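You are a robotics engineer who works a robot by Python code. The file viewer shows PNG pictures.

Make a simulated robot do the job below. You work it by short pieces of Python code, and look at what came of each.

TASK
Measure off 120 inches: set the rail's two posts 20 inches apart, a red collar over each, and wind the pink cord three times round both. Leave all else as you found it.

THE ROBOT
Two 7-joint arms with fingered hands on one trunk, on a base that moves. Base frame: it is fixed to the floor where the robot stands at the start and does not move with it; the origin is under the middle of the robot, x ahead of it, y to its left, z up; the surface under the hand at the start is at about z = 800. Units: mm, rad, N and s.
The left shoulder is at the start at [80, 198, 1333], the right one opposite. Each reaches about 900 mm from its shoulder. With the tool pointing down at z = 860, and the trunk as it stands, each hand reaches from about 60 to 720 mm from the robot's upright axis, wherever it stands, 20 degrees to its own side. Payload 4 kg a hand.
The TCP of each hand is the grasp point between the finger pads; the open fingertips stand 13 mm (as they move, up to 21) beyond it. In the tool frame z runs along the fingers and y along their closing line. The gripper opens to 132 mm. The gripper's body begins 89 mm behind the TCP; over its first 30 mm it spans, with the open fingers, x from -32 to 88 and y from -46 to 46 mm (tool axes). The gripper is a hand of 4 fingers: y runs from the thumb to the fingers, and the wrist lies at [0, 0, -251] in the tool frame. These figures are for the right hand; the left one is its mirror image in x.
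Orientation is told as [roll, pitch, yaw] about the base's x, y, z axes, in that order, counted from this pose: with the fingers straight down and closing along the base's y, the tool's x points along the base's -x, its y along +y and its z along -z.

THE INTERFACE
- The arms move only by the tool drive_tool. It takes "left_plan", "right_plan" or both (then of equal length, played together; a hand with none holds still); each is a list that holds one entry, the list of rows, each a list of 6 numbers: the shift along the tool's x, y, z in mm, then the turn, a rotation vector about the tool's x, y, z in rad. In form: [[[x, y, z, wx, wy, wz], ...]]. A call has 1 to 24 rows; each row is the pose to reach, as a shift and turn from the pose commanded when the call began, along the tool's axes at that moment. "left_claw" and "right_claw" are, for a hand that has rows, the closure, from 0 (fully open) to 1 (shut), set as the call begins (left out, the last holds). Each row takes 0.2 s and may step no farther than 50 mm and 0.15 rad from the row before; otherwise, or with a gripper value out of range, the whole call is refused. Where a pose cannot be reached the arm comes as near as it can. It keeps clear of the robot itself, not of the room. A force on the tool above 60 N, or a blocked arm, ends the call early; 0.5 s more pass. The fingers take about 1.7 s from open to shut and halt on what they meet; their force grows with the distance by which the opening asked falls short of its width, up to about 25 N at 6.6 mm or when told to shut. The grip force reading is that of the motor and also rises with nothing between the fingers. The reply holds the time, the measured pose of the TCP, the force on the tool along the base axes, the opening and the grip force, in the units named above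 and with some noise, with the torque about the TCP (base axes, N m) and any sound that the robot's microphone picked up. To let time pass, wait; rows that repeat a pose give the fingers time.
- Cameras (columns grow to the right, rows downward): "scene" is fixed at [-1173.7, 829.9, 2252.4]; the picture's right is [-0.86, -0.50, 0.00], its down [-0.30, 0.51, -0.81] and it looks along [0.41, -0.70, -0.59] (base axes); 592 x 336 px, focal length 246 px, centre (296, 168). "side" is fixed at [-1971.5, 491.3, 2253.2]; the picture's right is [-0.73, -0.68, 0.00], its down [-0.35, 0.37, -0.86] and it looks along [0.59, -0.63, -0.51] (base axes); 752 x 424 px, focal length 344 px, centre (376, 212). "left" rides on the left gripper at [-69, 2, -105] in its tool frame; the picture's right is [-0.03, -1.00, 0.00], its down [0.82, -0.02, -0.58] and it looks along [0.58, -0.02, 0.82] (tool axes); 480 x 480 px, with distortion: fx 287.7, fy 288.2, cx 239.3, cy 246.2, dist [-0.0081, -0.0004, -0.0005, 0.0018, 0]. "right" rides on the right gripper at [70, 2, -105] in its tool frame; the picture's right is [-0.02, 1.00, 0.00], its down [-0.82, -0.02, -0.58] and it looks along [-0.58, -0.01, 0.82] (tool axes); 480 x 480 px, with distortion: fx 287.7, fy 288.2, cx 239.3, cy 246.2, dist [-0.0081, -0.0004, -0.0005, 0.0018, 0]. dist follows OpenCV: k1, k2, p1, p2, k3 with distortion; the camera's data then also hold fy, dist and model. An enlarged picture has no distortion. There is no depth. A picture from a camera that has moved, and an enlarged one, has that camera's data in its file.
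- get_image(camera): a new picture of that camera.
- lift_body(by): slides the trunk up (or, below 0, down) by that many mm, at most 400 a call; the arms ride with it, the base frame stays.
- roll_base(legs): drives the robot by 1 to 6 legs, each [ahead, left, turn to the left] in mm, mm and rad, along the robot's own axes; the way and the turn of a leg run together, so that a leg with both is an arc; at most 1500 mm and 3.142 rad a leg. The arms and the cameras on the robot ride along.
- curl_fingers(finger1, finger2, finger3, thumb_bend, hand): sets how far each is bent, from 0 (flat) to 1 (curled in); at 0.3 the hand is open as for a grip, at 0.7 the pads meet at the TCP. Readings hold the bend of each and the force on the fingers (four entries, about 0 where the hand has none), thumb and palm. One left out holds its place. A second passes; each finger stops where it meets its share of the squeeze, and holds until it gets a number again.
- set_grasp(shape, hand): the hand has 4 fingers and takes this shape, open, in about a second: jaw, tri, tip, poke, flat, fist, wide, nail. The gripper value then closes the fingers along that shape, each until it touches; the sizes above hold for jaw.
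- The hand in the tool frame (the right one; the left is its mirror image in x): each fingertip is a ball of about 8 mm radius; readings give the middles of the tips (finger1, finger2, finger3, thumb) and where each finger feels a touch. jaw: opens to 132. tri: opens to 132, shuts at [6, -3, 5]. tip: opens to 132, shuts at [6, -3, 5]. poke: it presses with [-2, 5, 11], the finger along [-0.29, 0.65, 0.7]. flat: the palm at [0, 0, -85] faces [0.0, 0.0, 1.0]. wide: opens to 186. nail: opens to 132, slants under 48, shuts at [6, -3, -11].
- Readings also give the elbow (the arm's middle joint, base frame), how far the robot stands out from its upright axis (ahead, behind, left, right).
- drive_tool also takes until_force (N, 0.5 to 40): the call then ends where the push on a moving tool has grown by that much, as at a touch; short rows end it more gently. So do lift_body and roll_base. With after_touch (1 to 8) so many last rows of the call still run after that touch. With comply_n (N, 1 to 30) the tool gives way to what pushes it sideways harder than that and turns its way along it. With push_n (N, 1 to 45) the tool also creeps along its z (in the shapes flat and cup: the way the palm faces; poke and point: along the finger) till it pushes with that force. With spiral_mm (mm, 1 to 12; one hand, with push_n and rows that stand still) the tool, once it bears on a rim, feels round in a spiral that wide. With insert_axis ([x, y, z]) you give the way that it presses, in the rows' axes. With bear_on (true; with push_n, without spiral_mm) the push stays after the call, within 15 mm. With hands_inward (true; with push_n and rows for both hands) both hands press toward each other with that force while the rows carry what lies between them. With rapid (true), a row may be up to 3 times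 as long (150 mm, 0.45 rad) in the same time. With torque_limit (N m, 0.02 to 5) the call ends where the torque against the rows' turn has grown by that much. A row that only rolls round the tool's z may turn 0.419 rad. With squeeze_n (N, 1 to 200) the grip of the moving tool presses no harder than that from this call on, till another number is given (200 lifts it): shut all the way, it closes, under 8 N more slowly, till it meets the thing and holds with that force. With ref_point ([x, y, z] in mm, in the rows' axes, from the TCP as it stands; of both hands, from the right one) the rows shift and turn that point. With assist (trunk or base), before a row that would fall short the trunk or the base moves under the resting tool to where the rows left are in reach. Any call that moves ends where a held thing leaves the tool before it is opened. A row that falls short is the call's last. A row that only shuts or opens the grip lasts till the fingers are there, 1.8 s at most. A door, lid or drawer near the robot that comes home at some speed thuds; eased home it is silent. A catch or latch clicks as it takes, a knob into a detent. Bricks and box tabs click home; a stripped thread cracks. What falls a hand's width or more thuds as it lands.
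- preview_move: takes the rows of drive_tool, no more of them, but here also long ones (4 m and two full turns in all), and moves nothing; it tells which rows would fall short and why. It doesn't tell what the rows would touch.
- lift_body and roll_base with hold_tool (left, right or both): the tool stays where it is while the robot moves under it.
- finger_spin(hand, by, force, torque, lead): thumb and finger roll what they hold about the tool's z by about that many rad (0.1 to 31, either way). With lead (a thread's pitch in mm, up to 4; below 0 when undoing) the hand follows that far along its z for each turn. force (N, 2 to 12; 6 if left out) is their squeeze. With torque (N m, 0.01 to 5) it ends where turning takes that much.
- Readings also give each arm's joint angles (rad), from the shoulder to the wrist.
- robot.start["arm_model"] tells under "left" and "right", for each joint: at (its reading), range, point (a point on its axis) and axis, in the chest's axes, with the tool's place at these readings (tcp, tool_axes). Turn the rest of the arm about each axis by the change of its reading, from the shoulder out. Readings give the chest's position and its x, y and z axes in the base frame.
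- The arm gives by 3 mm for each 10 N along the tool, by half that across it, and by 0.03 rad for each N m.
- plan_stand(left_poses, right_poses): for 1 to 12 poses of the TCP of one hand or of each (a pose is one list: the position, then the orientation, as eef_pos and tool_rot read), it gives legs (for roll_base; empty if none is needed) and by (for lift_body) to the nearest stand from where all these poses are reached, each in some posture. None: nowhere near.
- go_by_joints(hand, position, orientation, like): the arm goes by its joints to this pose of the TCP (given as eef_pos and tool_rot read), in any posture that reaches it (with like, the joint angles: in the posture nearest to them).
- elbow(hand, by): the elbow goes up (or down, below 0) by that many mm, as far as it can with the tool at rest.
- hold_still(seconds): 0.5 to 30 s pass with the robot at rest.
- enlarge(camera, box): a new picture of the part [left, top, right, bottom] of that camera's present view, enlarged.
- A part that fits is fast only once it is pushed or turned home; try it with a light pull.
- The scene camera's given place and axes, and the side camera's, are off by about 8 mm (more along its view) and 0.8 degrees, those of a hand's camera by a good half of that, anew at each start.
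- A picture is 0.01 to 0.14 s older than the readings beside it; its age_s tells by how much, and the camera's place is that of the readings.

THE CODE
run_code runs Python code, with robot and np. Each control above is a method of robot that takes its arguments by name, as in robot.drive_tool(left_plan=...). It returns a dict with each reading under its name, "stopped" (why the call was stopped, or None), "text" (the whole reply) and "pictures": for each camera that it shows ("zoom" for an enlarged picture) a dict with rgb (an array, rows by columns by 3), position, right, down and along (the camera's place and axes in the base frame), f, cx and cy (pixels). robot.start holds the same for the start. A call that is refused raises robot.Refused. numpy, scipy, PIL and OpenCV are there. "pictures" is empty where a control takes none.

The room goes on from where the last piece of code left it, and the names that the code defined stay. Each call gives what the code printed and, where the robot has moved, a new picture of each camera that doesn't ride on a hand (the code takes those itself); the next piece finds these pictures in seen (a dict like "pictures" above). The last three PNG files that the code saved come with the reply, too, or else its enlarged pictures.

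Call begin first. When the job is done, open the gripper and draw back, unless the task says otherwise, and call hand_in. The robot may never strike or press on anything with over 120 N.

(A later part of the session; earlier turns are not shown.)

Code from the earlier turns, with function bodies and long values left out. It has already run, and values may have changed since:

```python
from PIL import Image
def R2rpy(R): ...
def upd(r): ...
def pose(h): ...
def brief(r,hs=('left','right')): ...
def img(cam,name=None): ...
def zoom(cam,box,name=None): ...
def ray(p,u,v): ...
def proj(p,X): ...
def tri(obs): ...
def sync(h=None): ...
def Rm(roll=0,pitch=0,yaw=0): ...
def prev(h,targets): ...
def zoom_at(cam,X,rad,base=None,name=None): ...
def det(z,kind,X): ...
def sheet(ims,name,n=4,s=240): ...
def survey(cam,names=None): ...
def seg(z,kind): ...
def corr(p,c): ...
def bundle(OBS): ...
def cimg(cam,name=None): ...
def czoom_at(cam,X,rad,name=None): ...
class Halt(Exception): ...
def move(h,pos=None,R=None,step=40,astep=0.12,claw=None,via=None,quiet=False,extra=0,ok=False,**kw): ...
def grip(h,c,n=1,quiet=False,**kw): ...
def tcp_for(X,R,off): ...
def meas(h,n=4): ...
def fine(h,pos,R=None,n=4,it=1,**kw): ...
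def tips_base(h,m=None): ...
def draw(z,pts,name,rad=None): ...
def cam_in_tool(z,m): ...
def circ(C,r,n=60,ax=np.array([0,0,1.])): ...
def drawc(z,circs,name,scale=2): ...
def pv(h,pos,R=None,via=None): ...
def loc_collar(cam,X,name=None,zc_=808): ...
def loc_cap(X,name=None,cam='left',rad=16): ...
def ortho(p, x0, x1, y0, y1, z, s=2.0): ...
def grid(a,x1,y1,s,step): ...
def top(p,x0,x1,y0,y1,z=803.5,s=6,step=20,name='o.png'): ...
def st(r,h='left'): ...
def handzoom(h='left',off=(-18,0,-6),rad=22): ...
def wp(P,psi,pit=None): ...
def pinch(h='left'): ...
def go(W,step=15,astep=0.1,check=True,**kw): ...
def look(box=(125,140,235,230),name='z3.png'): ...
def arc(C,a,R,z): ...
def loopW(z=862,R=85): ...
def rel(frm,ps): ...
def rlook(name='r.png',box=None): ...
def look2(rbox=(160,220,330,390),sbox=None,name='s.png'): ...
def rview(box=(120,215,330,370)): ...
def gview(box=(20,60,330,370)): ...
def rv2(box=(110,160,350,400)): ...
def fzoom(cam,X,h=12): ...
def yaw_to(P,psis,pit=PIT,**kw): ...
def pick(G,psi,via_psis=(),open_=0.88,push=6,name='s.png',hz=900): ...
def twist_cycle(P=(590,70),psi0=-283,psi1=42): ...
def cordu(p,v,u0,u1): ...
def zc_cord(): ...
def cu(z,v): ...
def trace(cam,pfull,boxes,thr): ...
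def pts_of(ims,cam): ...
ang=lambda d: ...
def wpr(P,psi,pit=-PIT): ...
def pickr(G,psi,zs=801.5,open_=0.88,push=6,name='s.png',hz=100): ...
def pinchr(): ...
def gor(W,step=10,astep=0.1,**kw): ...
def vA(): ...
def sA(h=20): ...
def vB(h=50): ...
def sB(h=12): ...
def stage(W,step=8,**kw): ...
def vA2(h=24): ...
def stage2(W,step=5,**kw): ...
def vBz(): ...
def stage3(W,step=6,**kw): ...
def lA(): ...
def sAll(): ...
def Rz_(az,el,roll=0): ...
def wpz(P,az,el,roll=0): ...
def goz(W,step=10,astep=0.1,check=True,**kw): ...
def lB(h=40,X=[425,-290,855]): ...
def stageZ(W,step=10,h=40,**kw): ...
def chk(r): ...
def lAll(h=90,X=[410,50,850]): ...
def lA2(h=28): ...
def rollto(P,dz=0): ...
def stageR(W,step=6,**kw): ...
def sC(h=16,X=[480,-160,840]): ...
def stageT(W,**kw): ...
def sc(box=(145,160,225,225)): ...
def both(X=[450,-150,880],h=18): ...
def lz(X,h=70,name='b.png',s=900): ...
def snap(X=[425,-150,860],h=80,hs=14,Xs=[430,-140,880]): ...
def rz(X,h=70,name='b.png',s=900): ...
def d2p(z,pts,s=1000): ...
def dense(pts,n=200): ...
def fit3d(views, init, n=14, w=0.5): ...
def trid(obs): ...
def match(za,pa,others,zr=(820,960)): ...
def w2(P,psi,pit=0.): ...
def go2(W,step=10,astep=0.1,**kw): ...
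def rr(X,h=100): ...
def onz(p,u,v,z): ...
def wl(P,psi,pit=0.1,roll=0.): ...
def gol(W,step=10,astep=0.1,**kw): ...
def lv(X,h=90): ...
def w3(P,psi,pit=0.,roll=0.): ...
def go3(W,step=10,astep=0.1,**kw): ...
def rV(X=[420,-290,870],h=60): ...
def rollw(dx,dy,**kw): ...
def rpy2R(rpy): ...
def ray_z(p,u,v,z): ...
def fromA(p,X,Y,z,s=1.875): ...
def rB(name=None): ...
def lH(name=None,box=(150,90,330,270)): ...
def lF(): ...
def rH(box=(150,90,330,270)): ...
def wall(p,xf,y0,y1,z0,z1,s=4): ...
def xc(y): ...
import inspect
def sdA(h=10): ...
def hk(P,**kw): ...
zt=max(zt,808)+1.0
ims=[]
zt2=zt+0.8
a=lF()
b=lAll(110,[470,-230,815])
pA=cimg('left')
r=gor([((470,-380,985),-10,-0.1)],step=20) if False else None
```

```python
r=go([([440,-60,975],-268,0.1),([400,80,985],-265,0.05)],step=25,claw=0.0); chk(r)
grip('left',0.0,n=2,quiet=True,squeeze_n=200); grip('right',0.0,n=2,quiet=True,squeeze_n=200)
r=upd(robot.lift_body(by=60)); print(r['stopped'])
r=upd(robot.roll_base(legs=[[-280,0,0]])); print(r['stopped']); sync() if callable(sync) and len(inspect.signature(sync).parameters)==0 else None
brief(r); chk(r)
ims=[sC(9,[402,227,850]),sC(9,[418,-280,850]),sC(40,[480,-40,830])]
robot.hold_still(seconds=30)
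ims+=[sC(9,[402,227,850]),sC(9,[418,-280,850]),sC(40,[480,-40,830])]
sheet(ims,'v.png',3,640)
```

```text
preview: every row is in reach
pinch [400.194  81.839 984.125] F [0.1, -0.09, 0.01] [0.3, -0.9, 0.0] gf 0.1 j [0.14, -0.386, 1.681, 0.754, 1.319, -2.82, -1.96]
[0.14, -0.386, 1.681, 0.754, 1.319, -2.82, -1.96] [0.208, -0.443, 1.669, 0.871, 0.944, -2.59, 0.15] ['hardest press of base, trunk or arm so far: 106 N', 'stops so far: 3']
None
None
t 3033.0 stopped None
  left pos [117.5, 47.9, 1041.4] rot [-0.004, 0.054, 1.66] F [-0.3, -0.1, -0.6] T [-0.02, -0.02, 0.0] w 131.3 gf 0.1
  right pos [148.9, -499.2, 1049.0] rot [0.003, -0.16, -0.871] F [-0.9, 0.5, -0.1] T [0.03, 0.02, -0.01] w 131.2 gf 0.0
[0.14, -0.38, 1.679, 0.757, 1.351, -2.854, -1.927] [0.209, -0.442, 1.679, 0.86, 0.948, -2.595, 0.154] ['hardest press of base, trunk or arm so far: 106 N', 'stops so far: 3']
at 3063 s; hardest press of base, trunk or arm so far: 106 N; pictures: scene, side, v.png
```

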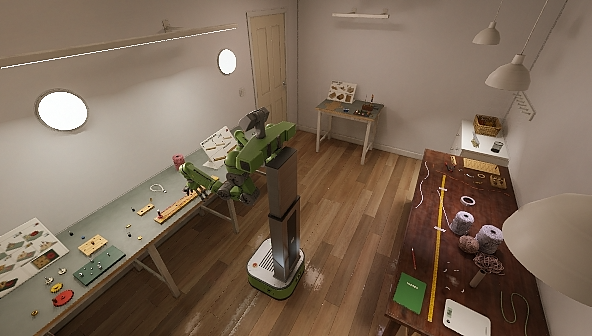

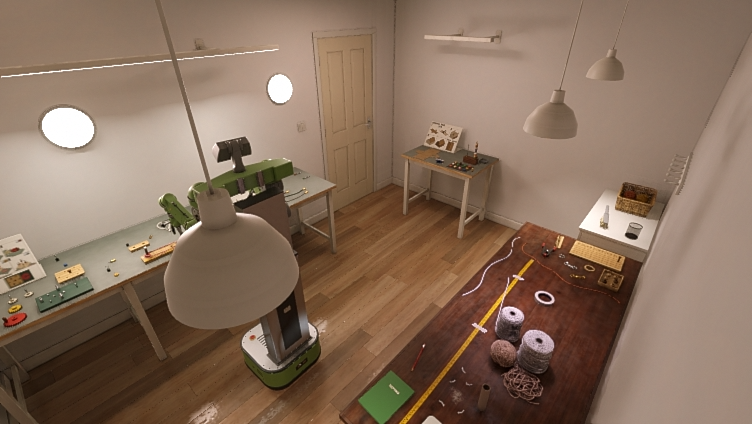

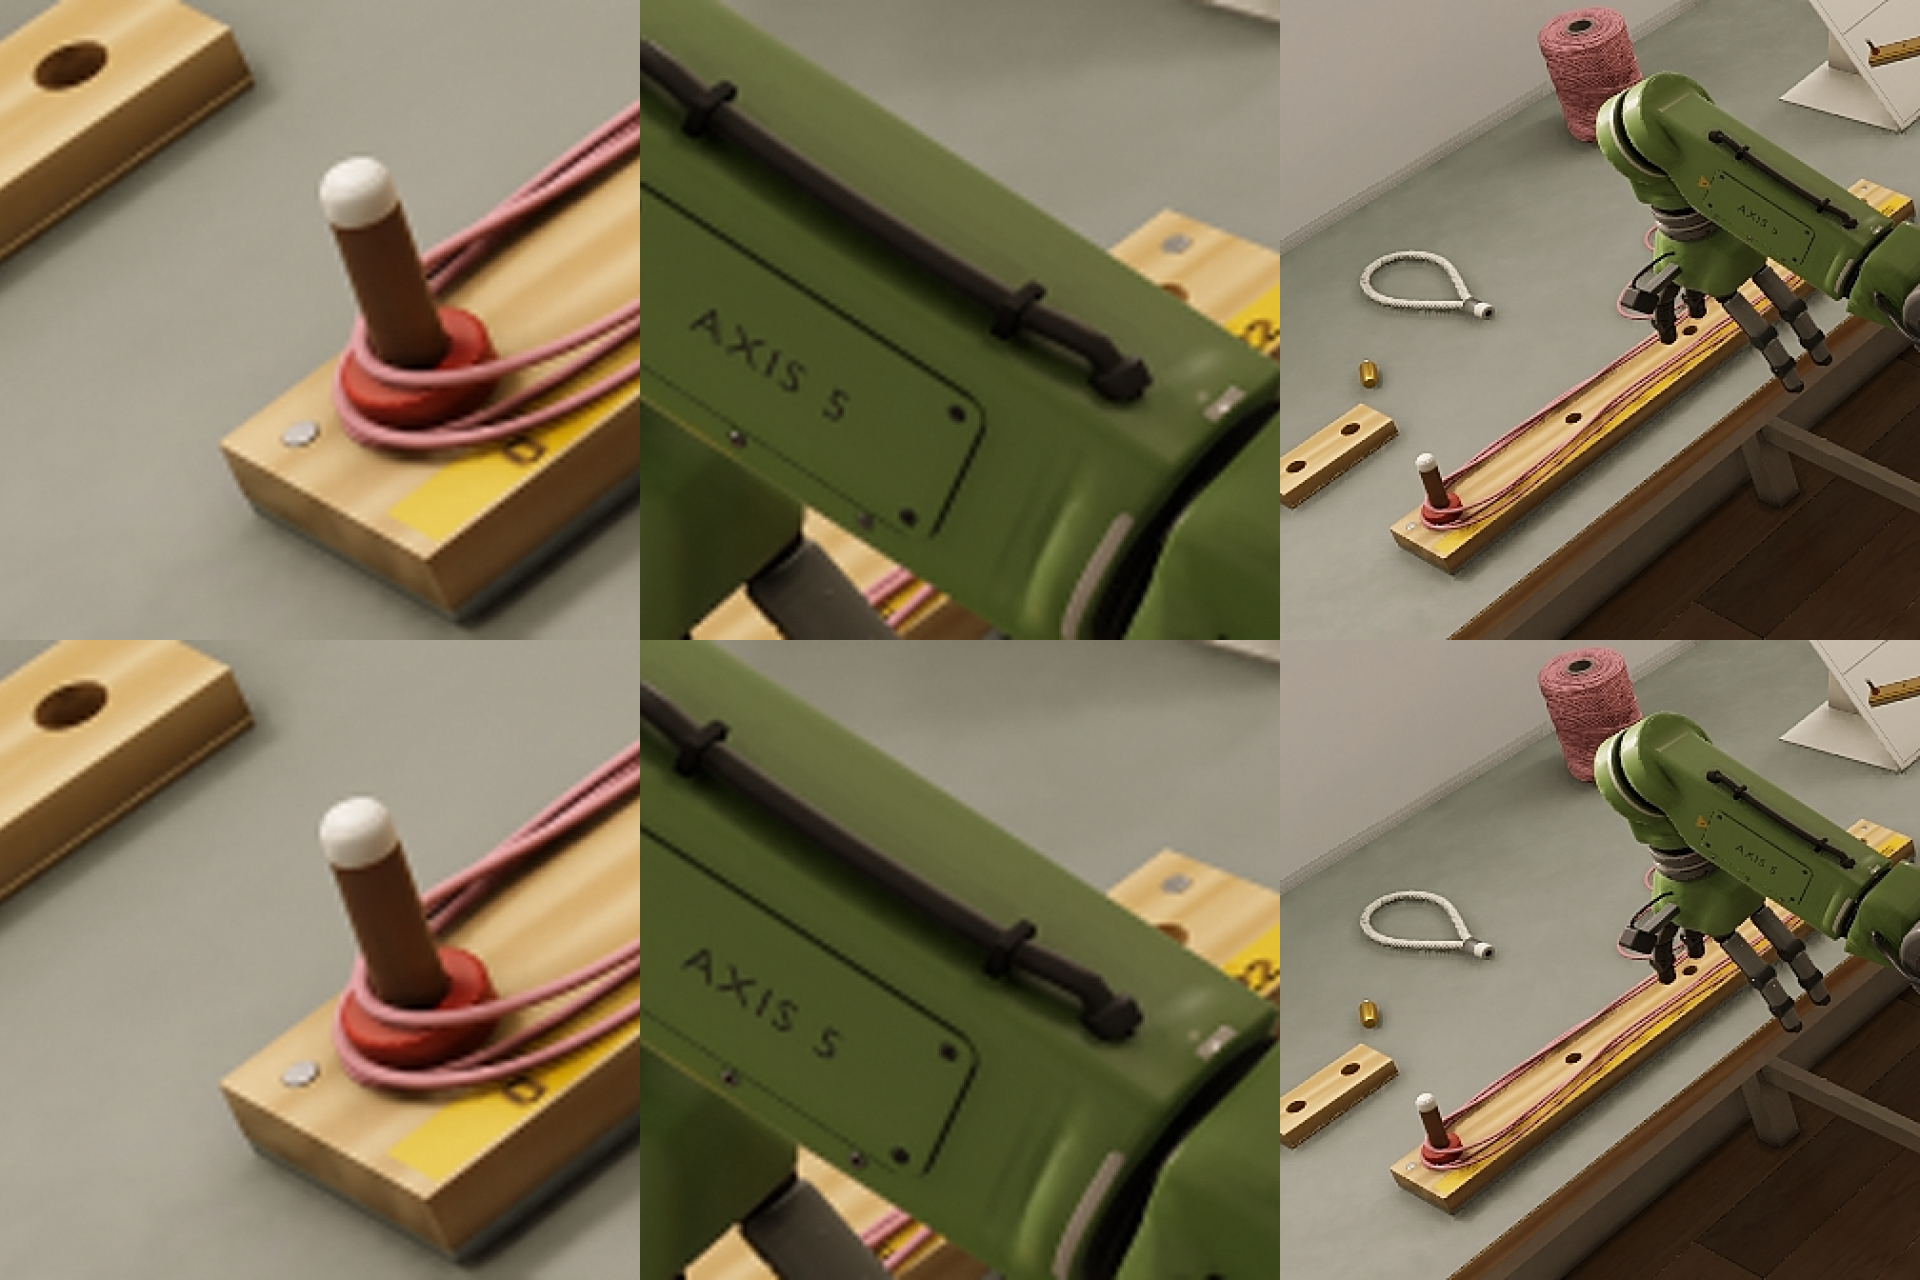

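```python
r=upd(robot.roll_base(legs=[[-300,0,0]])); print(r['stopped']); brief(r); chk(r)
ims=[sC(9,[418,-280,850])]
robot.hold_still(seconds=20)
ims+=[sC(9,[418,-280,850]),sC(9,[402,227,850])]
sheet(ims,'v.png',3,640)
Image.fromarray(sC(36,[500,-60,830])).resize((1000,1000)).save('o.png')
s0=robot.start['pictures']['scene']['rgb']; s1=robot.get_image(camera='scene')['pictures']['scene']['rgb']
c=np.vstack([s0[100:336,0:300],s1[100:336,0:300]])
Image.fromarray(c).resize((900,1416),Image.LANCZOS).save('a.png')
```

```text
None
t 3065.6 stopped None
  left pos [-180.3, 30.2, 1041.0] rot [-0.004, 0.054, 1.656] F [-0.6, -0.8, 0.0] T [0.01, 0.02, -0.02] w 131.3 gf 0.0
  right pos [-149.3, -515.5, 1048.6] rot [0.002, -0.162, -0.874] F [-0.7, 1.0, 0.1] T [0.01, 0.01, 0.0] w 131.2 gf 0.2
[0.14, -0.38, 1.679, 0.757, 1.351, -2.854, -1.927] [0.209, -0.442, 1.679, 0.86, 0.948, -2.595, 0.154] ['hardest press of base, trunk or arm so far: 106 N', 'stops so far: 3']
at 3086 s; hardest press of base, trunk or arm so far: 106 N; pictures: scene, side, v.png, o.png, a.png
```

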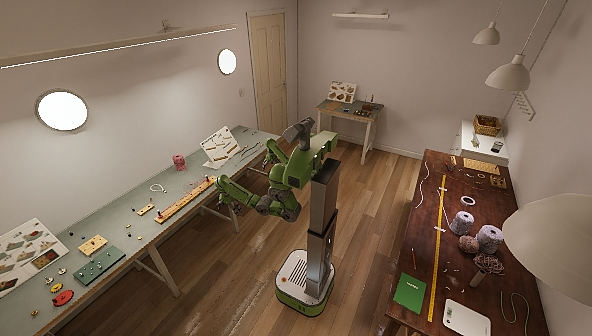

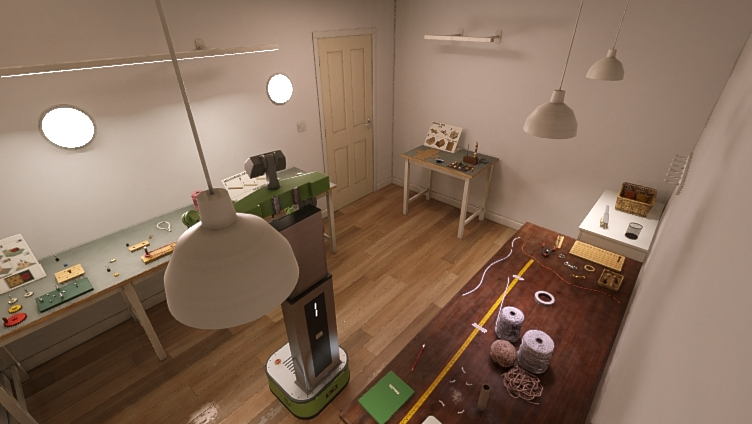

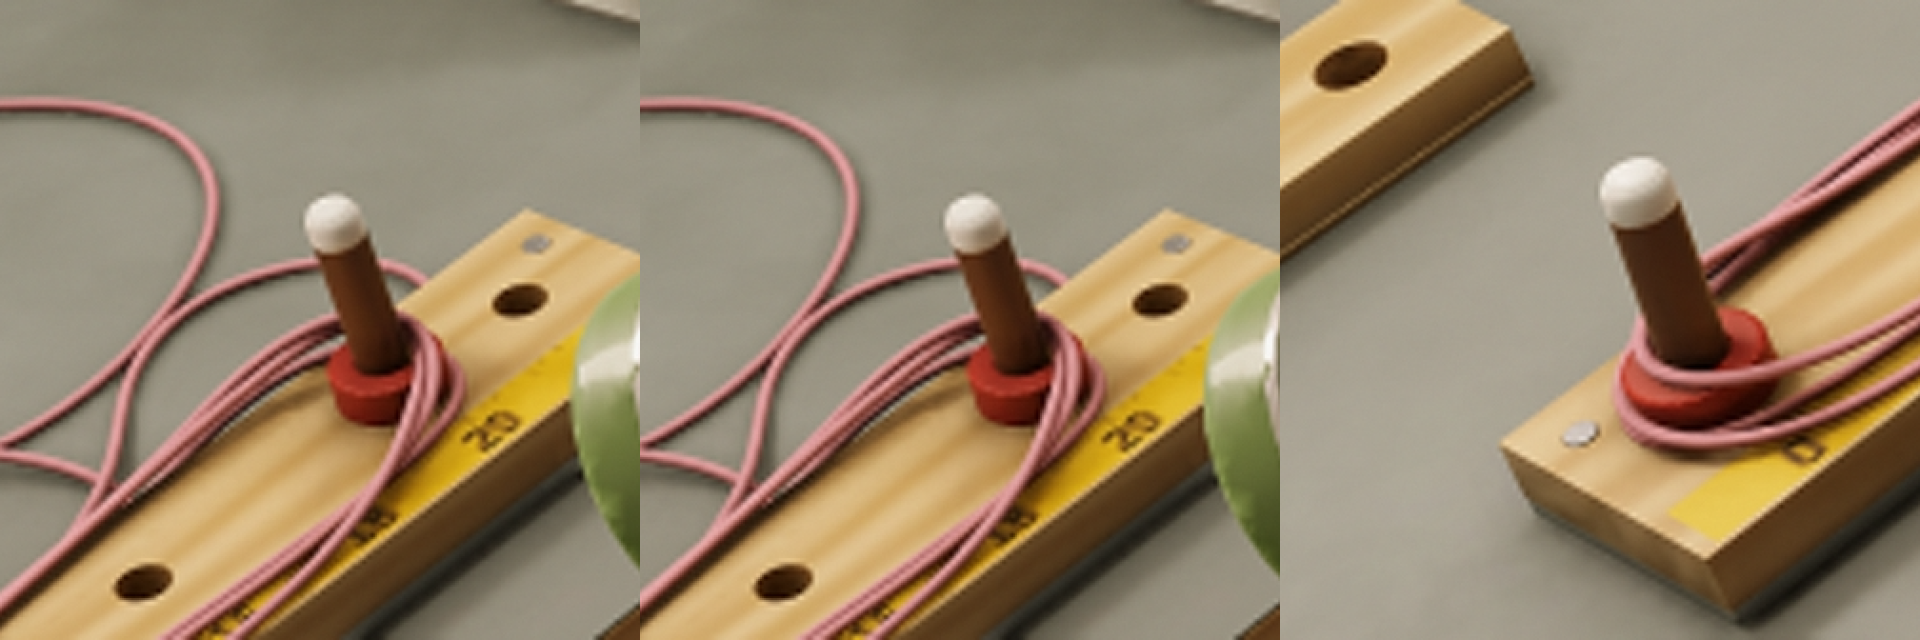

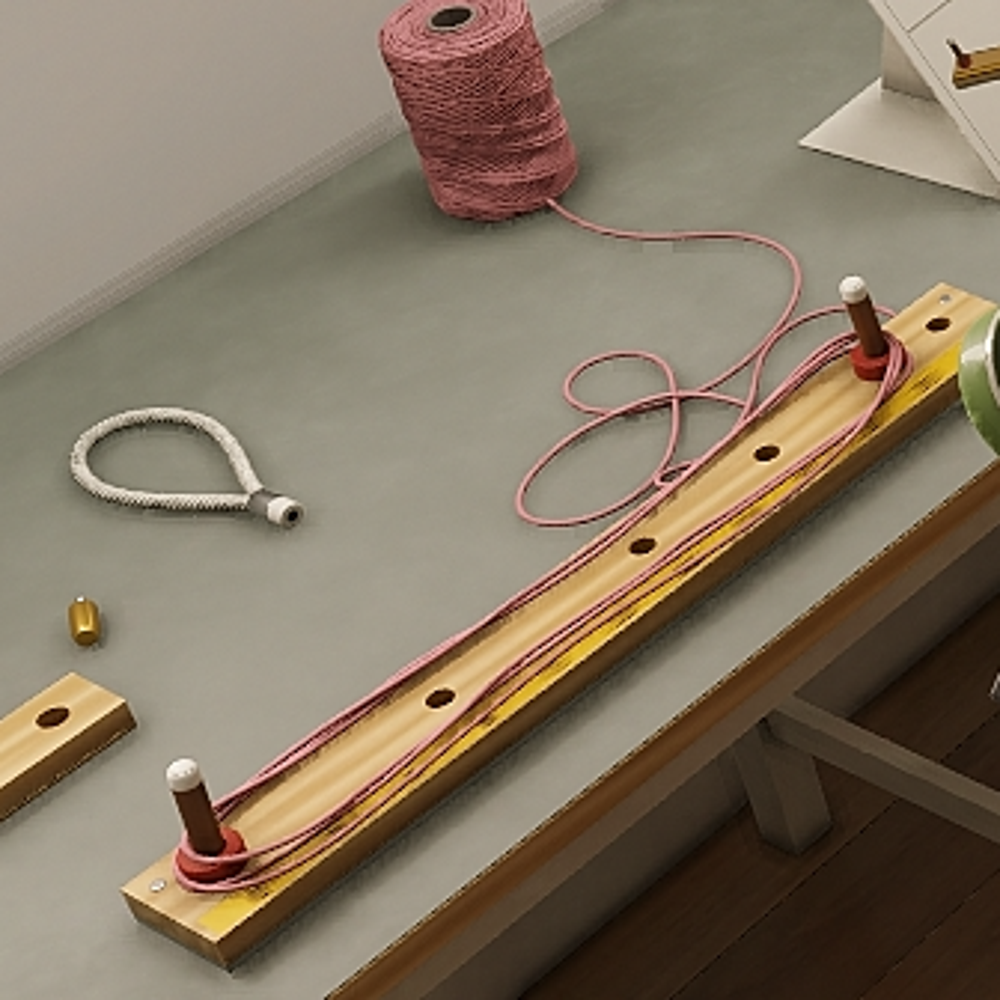

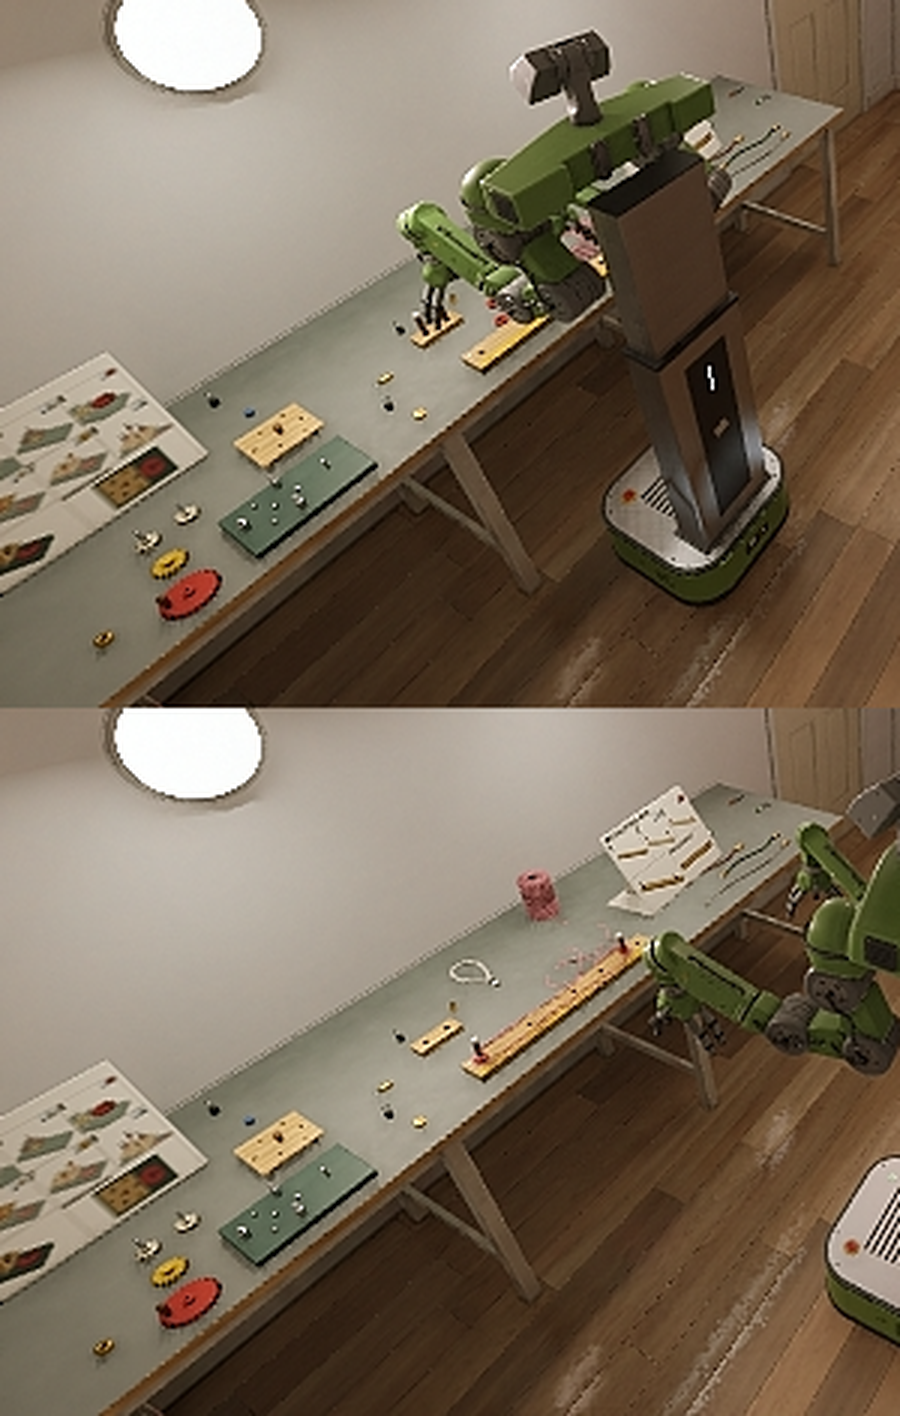

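Request:
hand_in()

```text
Handed in.
```

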